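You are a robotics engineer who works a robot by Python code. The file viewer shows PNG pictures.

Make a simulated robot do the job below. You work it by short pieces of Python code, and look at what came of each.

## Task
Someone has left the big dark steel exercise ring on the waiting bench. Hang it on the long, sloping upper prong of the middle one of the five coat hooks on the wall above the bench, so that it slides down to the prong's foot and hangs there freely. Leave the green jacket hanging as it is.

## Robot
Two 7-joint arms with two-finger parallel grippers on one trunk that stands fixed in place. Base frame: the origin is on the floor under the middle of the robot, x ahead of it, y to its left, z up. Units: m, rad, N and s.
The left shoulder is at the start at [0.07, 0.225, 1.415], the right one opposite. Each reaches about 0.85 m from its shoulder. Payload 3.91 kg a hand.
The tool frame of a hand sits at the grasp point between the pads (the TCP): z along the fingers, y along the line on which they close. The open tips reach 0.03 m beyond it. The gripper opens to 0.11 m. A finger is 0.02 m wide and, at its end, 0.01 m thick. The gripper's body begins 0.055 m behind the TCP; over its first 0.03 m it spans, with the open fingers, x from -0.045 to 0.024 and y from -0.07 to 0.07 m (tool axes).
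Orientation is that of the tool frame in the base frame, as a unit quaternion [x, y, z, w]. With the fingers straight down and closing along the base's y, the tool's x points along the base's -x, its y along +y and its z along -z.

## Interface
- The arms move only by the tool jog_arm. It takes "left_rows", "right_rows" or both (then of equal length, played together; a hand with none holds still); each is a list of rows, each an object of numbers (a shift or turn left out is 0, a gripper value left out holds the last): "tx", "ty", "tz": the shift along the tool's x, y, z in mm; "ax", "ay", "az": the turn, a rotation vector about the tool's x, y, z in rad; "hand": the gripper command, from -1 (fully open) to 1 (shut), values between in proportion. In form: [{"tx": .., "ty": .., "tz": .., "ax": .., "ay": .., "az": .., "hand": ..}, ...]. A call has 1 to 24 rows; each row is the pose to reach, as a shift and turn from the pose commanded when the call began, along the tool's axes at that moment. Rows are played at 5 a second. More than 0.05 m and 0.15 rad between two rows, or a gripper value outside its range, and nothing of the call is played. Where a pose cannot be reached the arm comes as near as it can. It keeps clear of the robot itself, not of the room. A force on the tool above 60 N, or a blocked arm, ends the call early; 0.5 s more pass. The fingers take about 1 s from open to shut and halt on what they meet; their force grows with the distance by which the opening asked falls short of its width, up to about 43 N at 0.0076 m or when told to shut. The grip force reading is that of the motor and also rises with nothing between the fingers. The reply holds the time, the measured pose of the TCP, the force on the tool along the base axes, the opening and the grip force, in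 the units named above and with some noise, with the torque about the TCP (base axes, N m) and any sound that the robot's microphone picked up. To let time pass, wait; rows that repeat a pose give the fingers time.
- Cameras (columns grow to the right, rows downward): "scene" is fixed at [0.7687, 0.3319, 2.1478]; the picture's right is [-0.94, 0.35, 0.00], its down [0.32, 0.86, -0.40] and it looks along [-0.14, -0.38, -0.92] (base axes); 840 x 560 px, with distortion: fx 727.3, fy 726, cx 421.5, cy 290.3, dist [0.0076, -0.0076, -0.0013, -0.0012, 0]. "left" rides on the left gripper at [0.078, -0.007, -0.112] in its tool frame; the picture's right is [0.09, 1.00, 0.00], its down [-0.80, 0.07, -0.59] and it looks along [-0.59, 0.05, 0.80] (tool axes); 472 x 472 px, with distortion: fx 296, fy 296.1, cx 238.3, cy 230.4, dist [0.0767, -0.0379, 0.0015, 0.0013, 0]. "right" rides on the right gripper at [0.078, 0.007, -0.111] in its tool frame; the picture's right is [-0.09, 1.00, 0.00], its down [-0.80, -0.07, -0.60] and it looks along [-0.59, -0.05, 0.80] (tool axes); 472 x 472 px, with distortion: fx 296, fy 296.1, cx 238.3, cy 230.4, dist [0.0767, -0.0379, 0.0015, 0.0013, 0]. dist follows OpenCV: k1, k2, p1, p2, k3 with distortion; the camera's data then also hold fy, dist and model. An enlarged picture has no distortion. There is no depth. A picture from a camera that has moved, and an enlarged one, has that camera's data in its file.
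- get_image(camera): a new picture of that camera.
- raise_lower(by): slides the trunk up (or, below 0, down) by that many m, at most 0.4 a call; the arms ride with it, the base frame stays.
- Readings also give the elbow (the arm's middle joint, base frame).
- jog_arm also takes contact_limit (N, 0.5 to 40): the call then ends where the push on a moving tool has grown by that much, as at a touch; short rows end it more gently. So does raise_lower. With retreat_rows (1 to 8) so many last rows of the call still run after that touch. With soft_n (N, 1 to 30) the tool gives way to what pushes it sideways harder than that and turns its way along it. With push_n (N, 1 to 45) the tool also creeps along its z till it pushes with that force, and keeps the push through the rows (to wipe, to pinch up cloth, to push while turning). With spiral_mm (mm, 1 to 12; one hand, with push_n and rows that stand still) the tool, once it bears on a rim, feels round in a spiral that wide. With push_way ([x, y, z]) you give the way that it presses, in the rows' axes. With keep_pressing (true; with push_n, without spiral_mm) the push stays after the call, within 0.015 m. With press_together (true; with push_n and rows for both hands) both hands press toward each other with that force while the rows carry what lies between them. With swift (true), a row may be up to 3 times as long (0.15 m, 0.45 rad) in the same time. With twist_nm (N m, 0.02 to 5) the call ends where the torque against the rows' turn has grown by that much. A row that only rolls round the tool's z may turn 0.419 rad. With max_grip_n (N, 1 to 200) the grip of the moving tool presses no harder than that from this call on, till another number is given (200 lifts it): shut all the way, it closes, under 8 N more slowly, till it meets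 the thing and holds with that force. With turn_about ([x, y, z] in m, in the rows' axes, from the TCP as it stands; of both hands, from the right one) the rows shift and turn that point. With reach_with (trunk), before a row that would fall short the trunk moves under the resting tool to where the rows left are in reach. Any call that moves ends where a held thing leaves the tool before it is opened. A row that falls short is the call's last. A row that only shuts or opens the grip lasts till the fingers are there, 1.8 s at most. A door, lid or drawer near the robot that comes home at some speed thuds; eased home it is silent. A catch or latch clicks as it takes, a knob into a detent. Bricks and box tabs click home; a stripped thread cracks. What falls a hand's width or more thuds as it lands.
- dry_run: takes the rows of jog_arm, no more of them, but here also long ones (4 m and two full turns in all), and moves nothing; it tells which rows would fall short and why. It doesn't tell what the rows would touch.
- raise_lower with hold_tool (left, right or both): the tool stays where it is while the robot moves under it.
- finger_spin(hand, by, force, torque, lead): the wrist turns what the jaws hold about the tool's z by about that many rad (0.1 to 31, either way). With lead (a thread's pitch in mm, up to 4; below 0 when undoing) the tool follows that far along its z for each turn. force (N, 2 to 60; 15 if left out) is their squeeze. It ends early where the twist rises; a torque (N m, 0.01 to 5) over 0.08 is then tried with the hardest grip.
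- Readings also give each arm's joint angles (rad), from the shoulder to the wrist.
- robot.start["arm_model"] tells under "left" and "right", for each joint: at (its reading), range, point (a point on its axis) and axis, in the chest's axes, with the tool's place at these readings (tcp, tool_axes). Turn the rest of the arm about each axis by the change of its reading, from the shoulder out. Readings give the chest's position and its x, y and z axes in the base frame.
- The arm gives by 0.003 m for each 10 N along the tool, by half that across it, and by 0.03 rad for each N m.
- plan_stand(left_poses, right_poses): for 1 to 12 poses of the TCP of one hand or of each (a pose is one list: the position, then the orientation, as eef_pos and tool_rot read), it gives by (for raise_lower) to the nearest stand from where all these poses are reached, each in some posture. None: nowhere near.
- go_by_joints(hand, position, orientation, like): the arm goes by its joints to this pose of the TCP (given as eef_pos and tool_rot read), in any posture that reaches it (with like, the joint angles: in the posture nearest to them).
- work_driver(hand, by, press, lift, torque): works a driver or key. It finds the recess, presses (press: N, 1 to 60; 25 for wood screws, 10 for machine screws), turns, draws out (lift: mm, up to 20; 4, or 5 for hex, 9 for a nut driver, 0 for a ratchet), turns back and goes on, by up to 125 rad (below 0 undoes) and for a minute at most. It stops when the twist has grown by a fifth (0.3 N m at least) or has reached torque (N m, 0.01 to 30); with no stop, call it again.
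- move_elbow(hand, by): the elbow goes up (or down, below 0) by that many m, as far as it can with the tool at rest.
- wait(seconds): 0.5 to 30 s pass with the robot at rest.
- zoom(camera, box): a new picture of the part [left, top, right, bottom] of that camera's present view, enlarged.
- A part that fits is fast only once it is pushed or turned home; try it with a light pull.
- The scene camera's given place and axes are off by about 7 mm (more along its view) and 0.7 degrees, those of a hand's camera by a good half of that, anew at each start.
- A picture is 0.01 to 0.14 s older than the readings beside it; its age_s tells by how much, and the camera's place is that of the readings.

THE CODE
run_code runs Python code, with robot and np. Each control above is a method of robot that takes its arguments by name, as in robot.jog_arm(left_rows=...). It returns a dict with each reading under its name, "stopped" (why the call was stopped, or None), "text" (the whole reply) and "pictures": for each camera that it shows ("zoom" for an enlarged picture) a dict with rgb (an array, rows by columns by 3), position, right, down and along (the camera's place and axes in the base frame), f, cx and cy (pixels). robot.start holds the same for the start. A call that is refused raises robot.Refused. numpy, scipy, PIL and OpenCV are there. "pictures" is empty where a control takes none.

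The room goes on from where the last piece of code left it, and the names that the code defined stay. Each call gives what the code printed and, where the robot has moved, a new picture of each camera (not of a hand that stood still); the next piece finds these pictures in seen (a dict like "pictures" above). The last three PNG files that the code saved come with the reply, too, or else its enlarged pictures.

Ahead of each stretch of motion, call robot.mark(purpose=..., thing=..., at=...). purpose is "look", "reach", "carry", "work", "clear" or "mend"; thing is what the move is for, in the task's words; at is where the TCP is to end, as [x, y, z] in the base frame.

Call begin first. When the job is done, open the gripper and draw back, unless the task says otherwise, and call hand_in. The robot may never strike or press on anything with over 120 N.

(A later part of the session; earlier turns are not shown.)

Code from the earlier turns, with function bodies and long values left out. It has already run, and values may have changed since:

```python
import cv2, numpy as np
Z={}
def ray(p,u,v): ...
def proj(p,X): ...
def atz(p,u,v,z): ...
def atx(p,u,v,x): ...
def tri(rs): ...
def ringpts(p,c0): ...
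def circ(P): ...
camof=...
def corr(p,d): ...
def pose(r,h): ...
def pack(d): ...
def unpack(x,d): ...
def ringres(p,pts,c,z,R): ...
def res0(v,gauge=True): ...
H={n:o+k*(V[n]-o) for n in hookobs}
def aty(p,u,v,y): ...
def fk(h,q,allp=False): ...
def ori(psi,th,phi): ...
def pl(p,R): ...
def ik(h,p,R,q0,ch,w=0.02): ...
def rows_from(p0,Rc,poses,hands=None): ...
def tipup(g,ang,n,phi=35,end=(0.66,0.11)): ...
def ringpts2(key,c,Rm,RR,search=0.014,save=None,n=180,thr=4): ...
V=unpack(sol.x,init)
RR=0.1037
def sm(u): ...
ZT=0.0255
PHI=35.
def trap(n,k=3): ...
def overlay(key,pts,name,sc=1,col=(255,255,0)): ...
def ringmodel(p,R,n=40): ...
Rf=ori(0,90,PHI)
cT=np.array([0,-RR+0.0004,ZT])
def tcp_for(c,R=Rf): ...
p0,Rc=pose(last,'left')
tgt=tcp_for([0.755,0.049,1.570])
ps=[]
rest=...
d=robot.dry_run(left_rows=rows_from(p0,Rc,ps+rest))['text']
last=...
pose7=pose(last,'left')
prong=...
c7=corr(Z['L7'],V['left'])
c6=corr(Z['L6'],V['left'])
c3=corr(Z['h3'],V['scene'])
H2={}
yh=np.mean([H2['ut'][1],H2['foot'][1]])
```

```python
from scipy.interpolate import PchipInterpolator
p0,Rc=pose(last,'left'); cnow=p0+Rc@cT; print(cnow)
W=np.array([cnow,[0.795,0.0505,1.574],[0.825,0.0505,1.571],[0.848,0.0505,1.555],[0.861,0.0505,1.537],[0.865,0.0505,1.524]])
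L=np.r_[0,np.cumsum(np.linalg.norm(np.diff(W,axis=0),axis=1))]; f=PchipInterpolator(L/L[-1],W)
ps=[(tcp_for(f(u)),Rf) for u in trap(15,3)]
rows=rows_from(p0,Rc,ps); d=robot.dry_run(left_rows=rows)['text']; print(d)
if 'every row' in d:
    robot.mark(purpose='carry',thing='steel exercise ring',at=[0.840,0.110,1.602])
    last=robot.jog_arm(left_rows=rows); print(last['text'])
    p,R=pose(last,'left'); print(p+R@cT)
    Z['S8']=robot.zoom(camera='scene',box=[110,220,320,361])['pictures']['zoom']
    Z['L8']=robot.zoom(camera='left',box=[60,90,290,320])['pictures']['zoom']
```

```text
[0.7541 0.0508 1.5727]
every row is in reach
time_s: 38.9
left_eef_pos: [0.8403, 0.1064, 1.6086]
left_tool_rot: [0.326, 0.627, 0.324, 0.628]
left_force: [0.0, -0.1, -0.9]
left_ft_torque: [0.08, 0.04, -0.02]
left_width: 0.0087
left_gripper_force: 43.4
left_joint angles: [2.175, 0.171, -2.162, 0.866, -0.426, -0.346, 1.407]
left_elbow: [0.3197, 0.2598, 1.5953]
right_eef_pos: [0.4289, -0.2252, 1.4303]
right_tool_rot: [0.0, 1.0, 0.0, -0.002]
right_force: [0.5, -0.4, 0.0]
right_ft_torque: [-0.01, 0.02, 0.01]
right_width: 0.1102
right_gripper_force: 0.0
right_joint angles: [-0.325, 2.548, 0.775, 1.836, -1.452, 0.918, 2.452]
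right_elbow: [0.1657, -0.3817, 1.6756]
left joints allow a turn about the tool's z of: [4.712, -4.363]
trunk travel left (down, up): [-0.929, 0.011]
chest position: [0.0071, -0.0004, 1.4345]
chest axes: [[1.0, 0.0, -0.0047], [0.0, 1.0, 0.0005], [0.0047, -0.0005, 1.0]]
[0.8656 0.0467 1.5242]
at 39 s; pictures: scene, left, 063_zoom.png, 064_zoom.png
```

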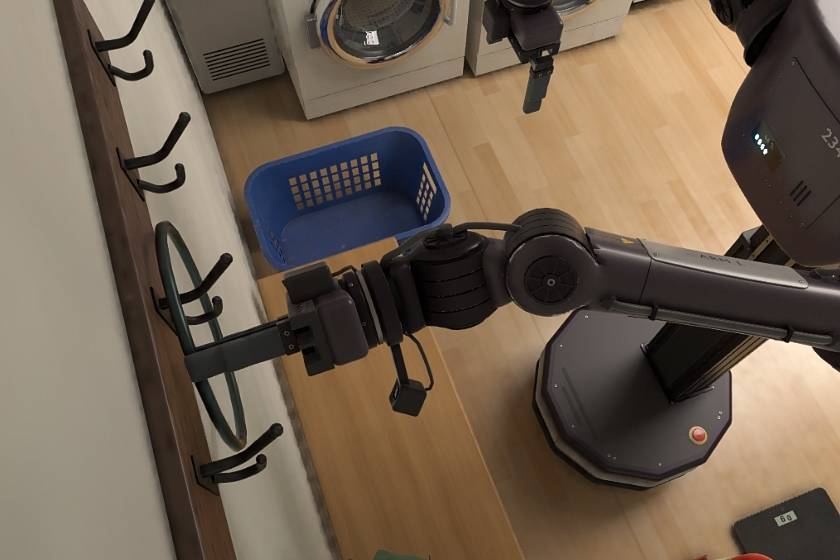

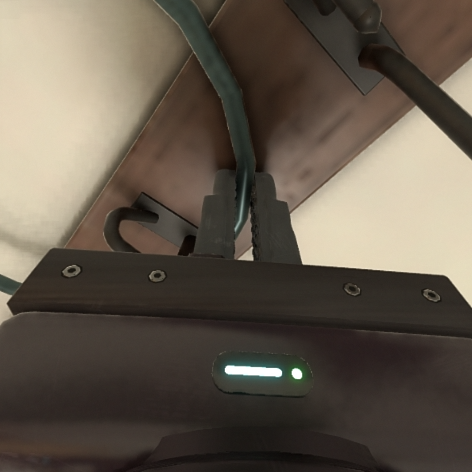

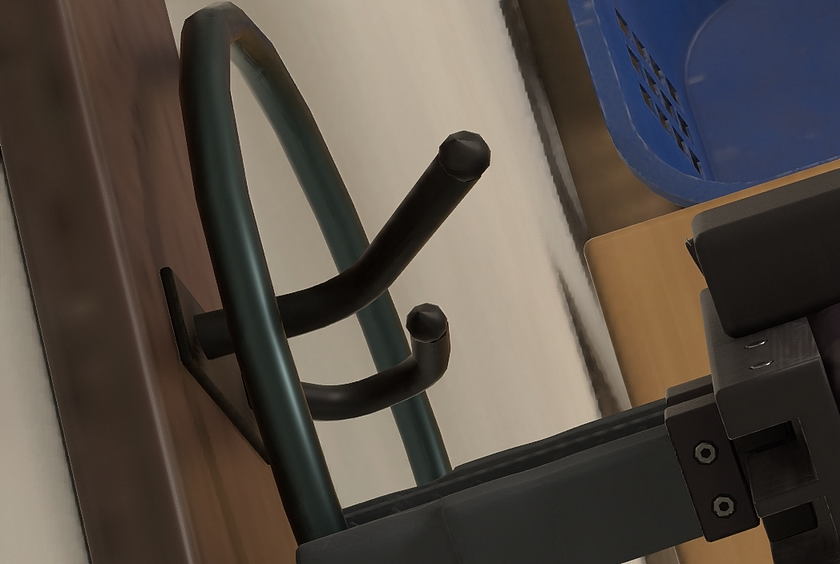

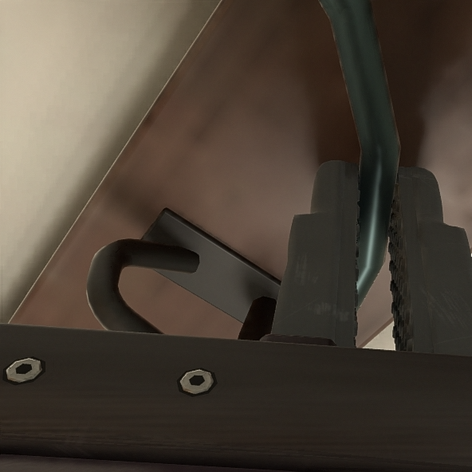

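```python
p0,Rc=pose(last,'left')
dz=[0.0015,0.003,0.004]+list(np.arange(0.005,0.0165,0.0007))
ps=[(p0+np.array([0.001*min(1,(i+1)/3),0.0035*min(1,(i+1)/3),-z]),Rc) for i,z in enumerate(dz)]
robot.mark(purpose='carry',thing='steel exercise ring',at=[0.841,0.110,1.601])
last=robot.jog_arm(left_rows=rows_from(p0,Rc,ps),contact_limit=2); print(last['text'])
p,R=pose(last,'left'); print(p+R@cT)
Z['S9']=robot.zoom(camera='scene',box=[110,220,320,361])['pictures']['zoom']
```

```text
time_s: 41.6
left_eef_pos: [0.841, 0.1106, 1.6018]
left_tool_rot: [0.325, 0.628, 0.323, 0.629]
left_force: [0.5, -0.9, 1.1]
left_ft_torque: [-0.02, -0.01, 0.0]
left_width: 0.0087
left_gripper_force: 43.2
left_joint angles: [2.168, 0.188, -2.162, 0.89, -0.412, -0.361, 1.405]
left_elbow: [0.3241, 0.2625, 1.5906]
right_eef_pos: [0.4291, -0.2253, 1.4302]
right_tool_rot: [0.0, 1.0, 0.0, -0.002]
right_force: [-1.2, 0.0, 0.1]
right_ft_torque: [0.0, 0.0, 0.03]
right_width: 0.1102
right_gripper_force: 0.1
right_joint angles: [-0.326, 2.55, 0.775, 1.836, -1.452, 0.918, 2.452]
right_elbow: [0.1657, -0.3817, 1.6756]
left joints allow a turn about the tool's z of: [4.712, -4.363]
trunk travel left (down, up): [-0.93, 0.01]
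chest position: [0.0069, -0.0004, 1.4345]
chest axes: [[1.0, 0.0, -0.0046], [0.0, 1.0, 0.0006], [0.0046, -0.0006, 1.0]]
stopped in row 11 (left hand): the force on the tool changed by as much as was asked; the commanded pose now lies on the row's line, as far along as the tool got
[0.8663 0.0506 1.5177]
at 42 s; pictures: scene, left, 067_zoom.png
```

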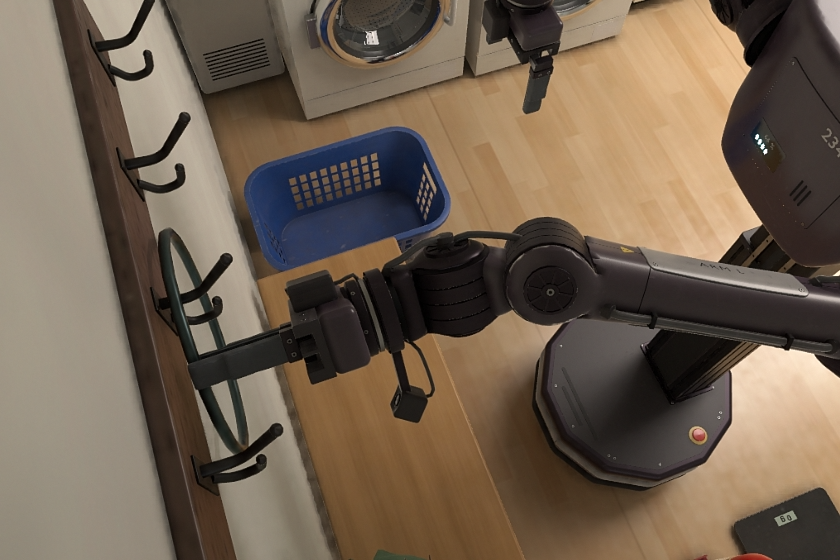

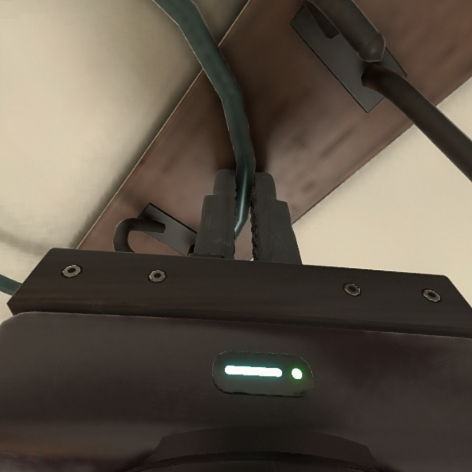

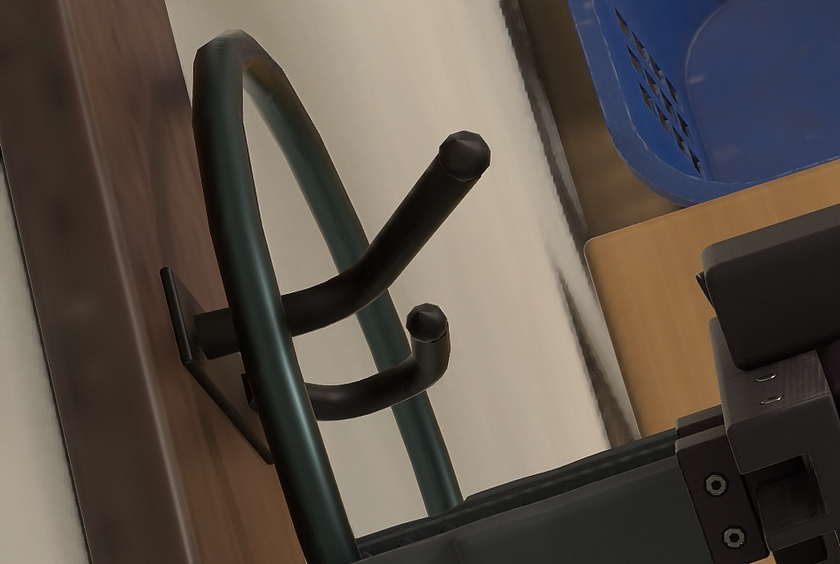

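```python
robot.mark(purpose='clear',thing='steel exercise ring',at=[0.68,0.111,1.602])
rows=[dict(hand=0.7),dict(hand=0.5),dict(hand=0.3),dict(hand=0.3),dict(hand=0.3)]
for u in trap(10,3):
    rows.append(dict(tz=float(-160*u),hand=0.3 if u<0.55 else -1))
last=robot.jog_arm(left_rows=rows); print(last['text'])
Z['S10']=robot.zoom(camera='scene',box=[110,220,320,361])['pictures']['zoom']
Z['L10']=robot.zoom(camera='left',box=[20,0,300,280])['pictures']['zoom']
```

```text
time_s: 45.8
left_eef_pos: [0.6823, 0.1136, 1.6004]
left_tool_rot: [0.328, 0.627, 0.323, 0.629]
left_force: [0.3, 0.6, -0.5]
left_ft_torque: [0.0, 0.0, 0.02]
left_width: 0.1098
left_gripper_force: 0.1
left_joint angles: [2.456, 0.536, -2.065, 1.682, -0.723, -0.661, 1.614]
left_elbow: [0.2476, 0.3633, 1.6337]
right_eef_pos: [0.429, -0.225, 1.4303]
right_tool_rot: [0.0, 1.0, 0.0, -0.002]
right_force: [-0.4, -0.1, 0.4]
right_ft_torque: [-0.02, -0.01, -0.01]
right_width: 0.1102
right_gripper_force: 0.1
right_joint angles: [-0.33, 2.552, 0.773, 1.833, -1.452, 0.918, 2.45]
right_elbow: [0.167, -0.3804, 1.6744]
left joints allow a turn about the tool's z of: [4.887, -4.538]
trunk travel left (down, up): [-0.93, 0.01]
chest position: [0.0054, -0.0023, 1.4346]
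chest axes: [[1.0, 0.0, -0.0038], [0.0, 1.0, 0.0003], [0.0038, -0.0003, 1.0]]
at 46 s; pictures: scene, left, 070_zoom.png, 071_zoom.png
```

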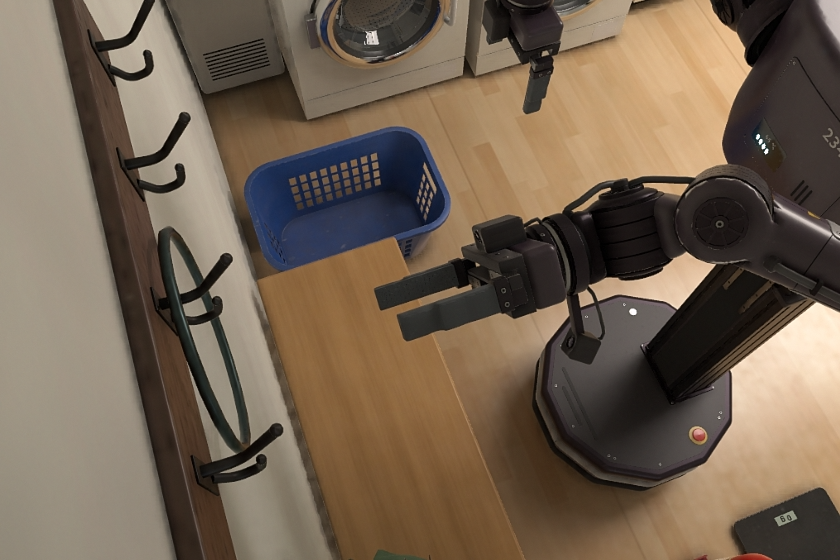

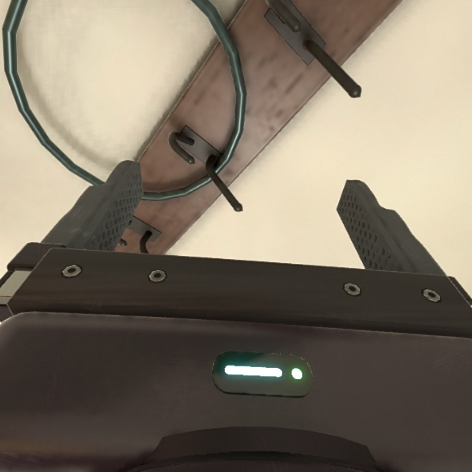

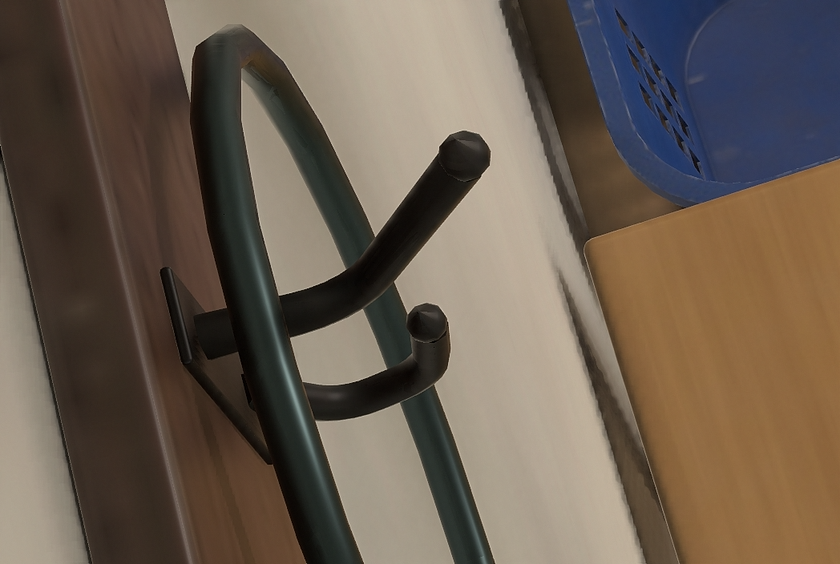

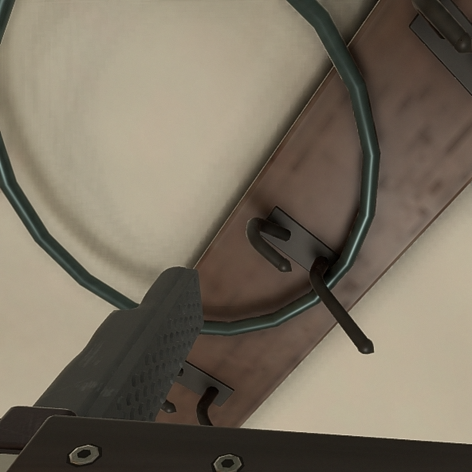

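```python
r=robot.wait(seconds=2); print([l for l in r['text'].split('\n') if 'sound' in l or 'heard' in l])
a=robot.zoom(camera='scene',box=[110,220,320,361])['pictures']['zoom']
print(np.mean(np.abs(a['rgb'].astype(float)-Z['S10']['rgb']).max(2)>30))
c12=corr(Z['h12'],V['scene']); print('rail end',atx(c12,273,100,0.881),atx(c12,226,2,0.881))
b=robot.zoom(camera='right',box=[272,60,472,260])
```

```text
[]
0.0
rail end [ 0.881  -0.2915  1.5612] [ 0.881  -0.3018  1.6028]
at 48 s; pictures: scene, 074_zoom.png, 075_zoom.png
```

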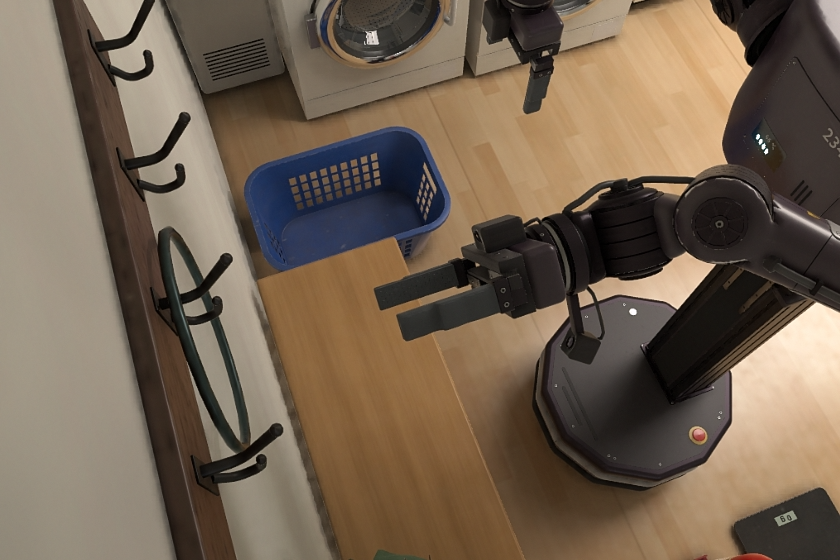

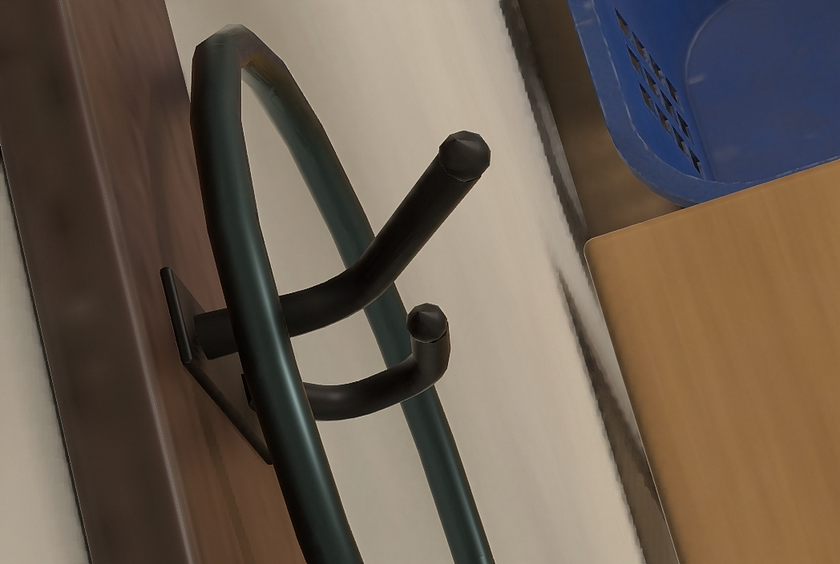

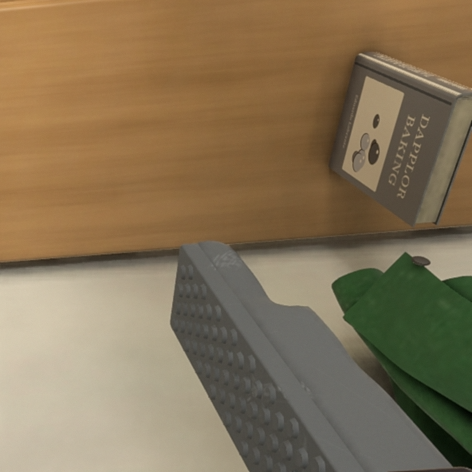

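Request:
hand_in()

```text
Handed in.
```

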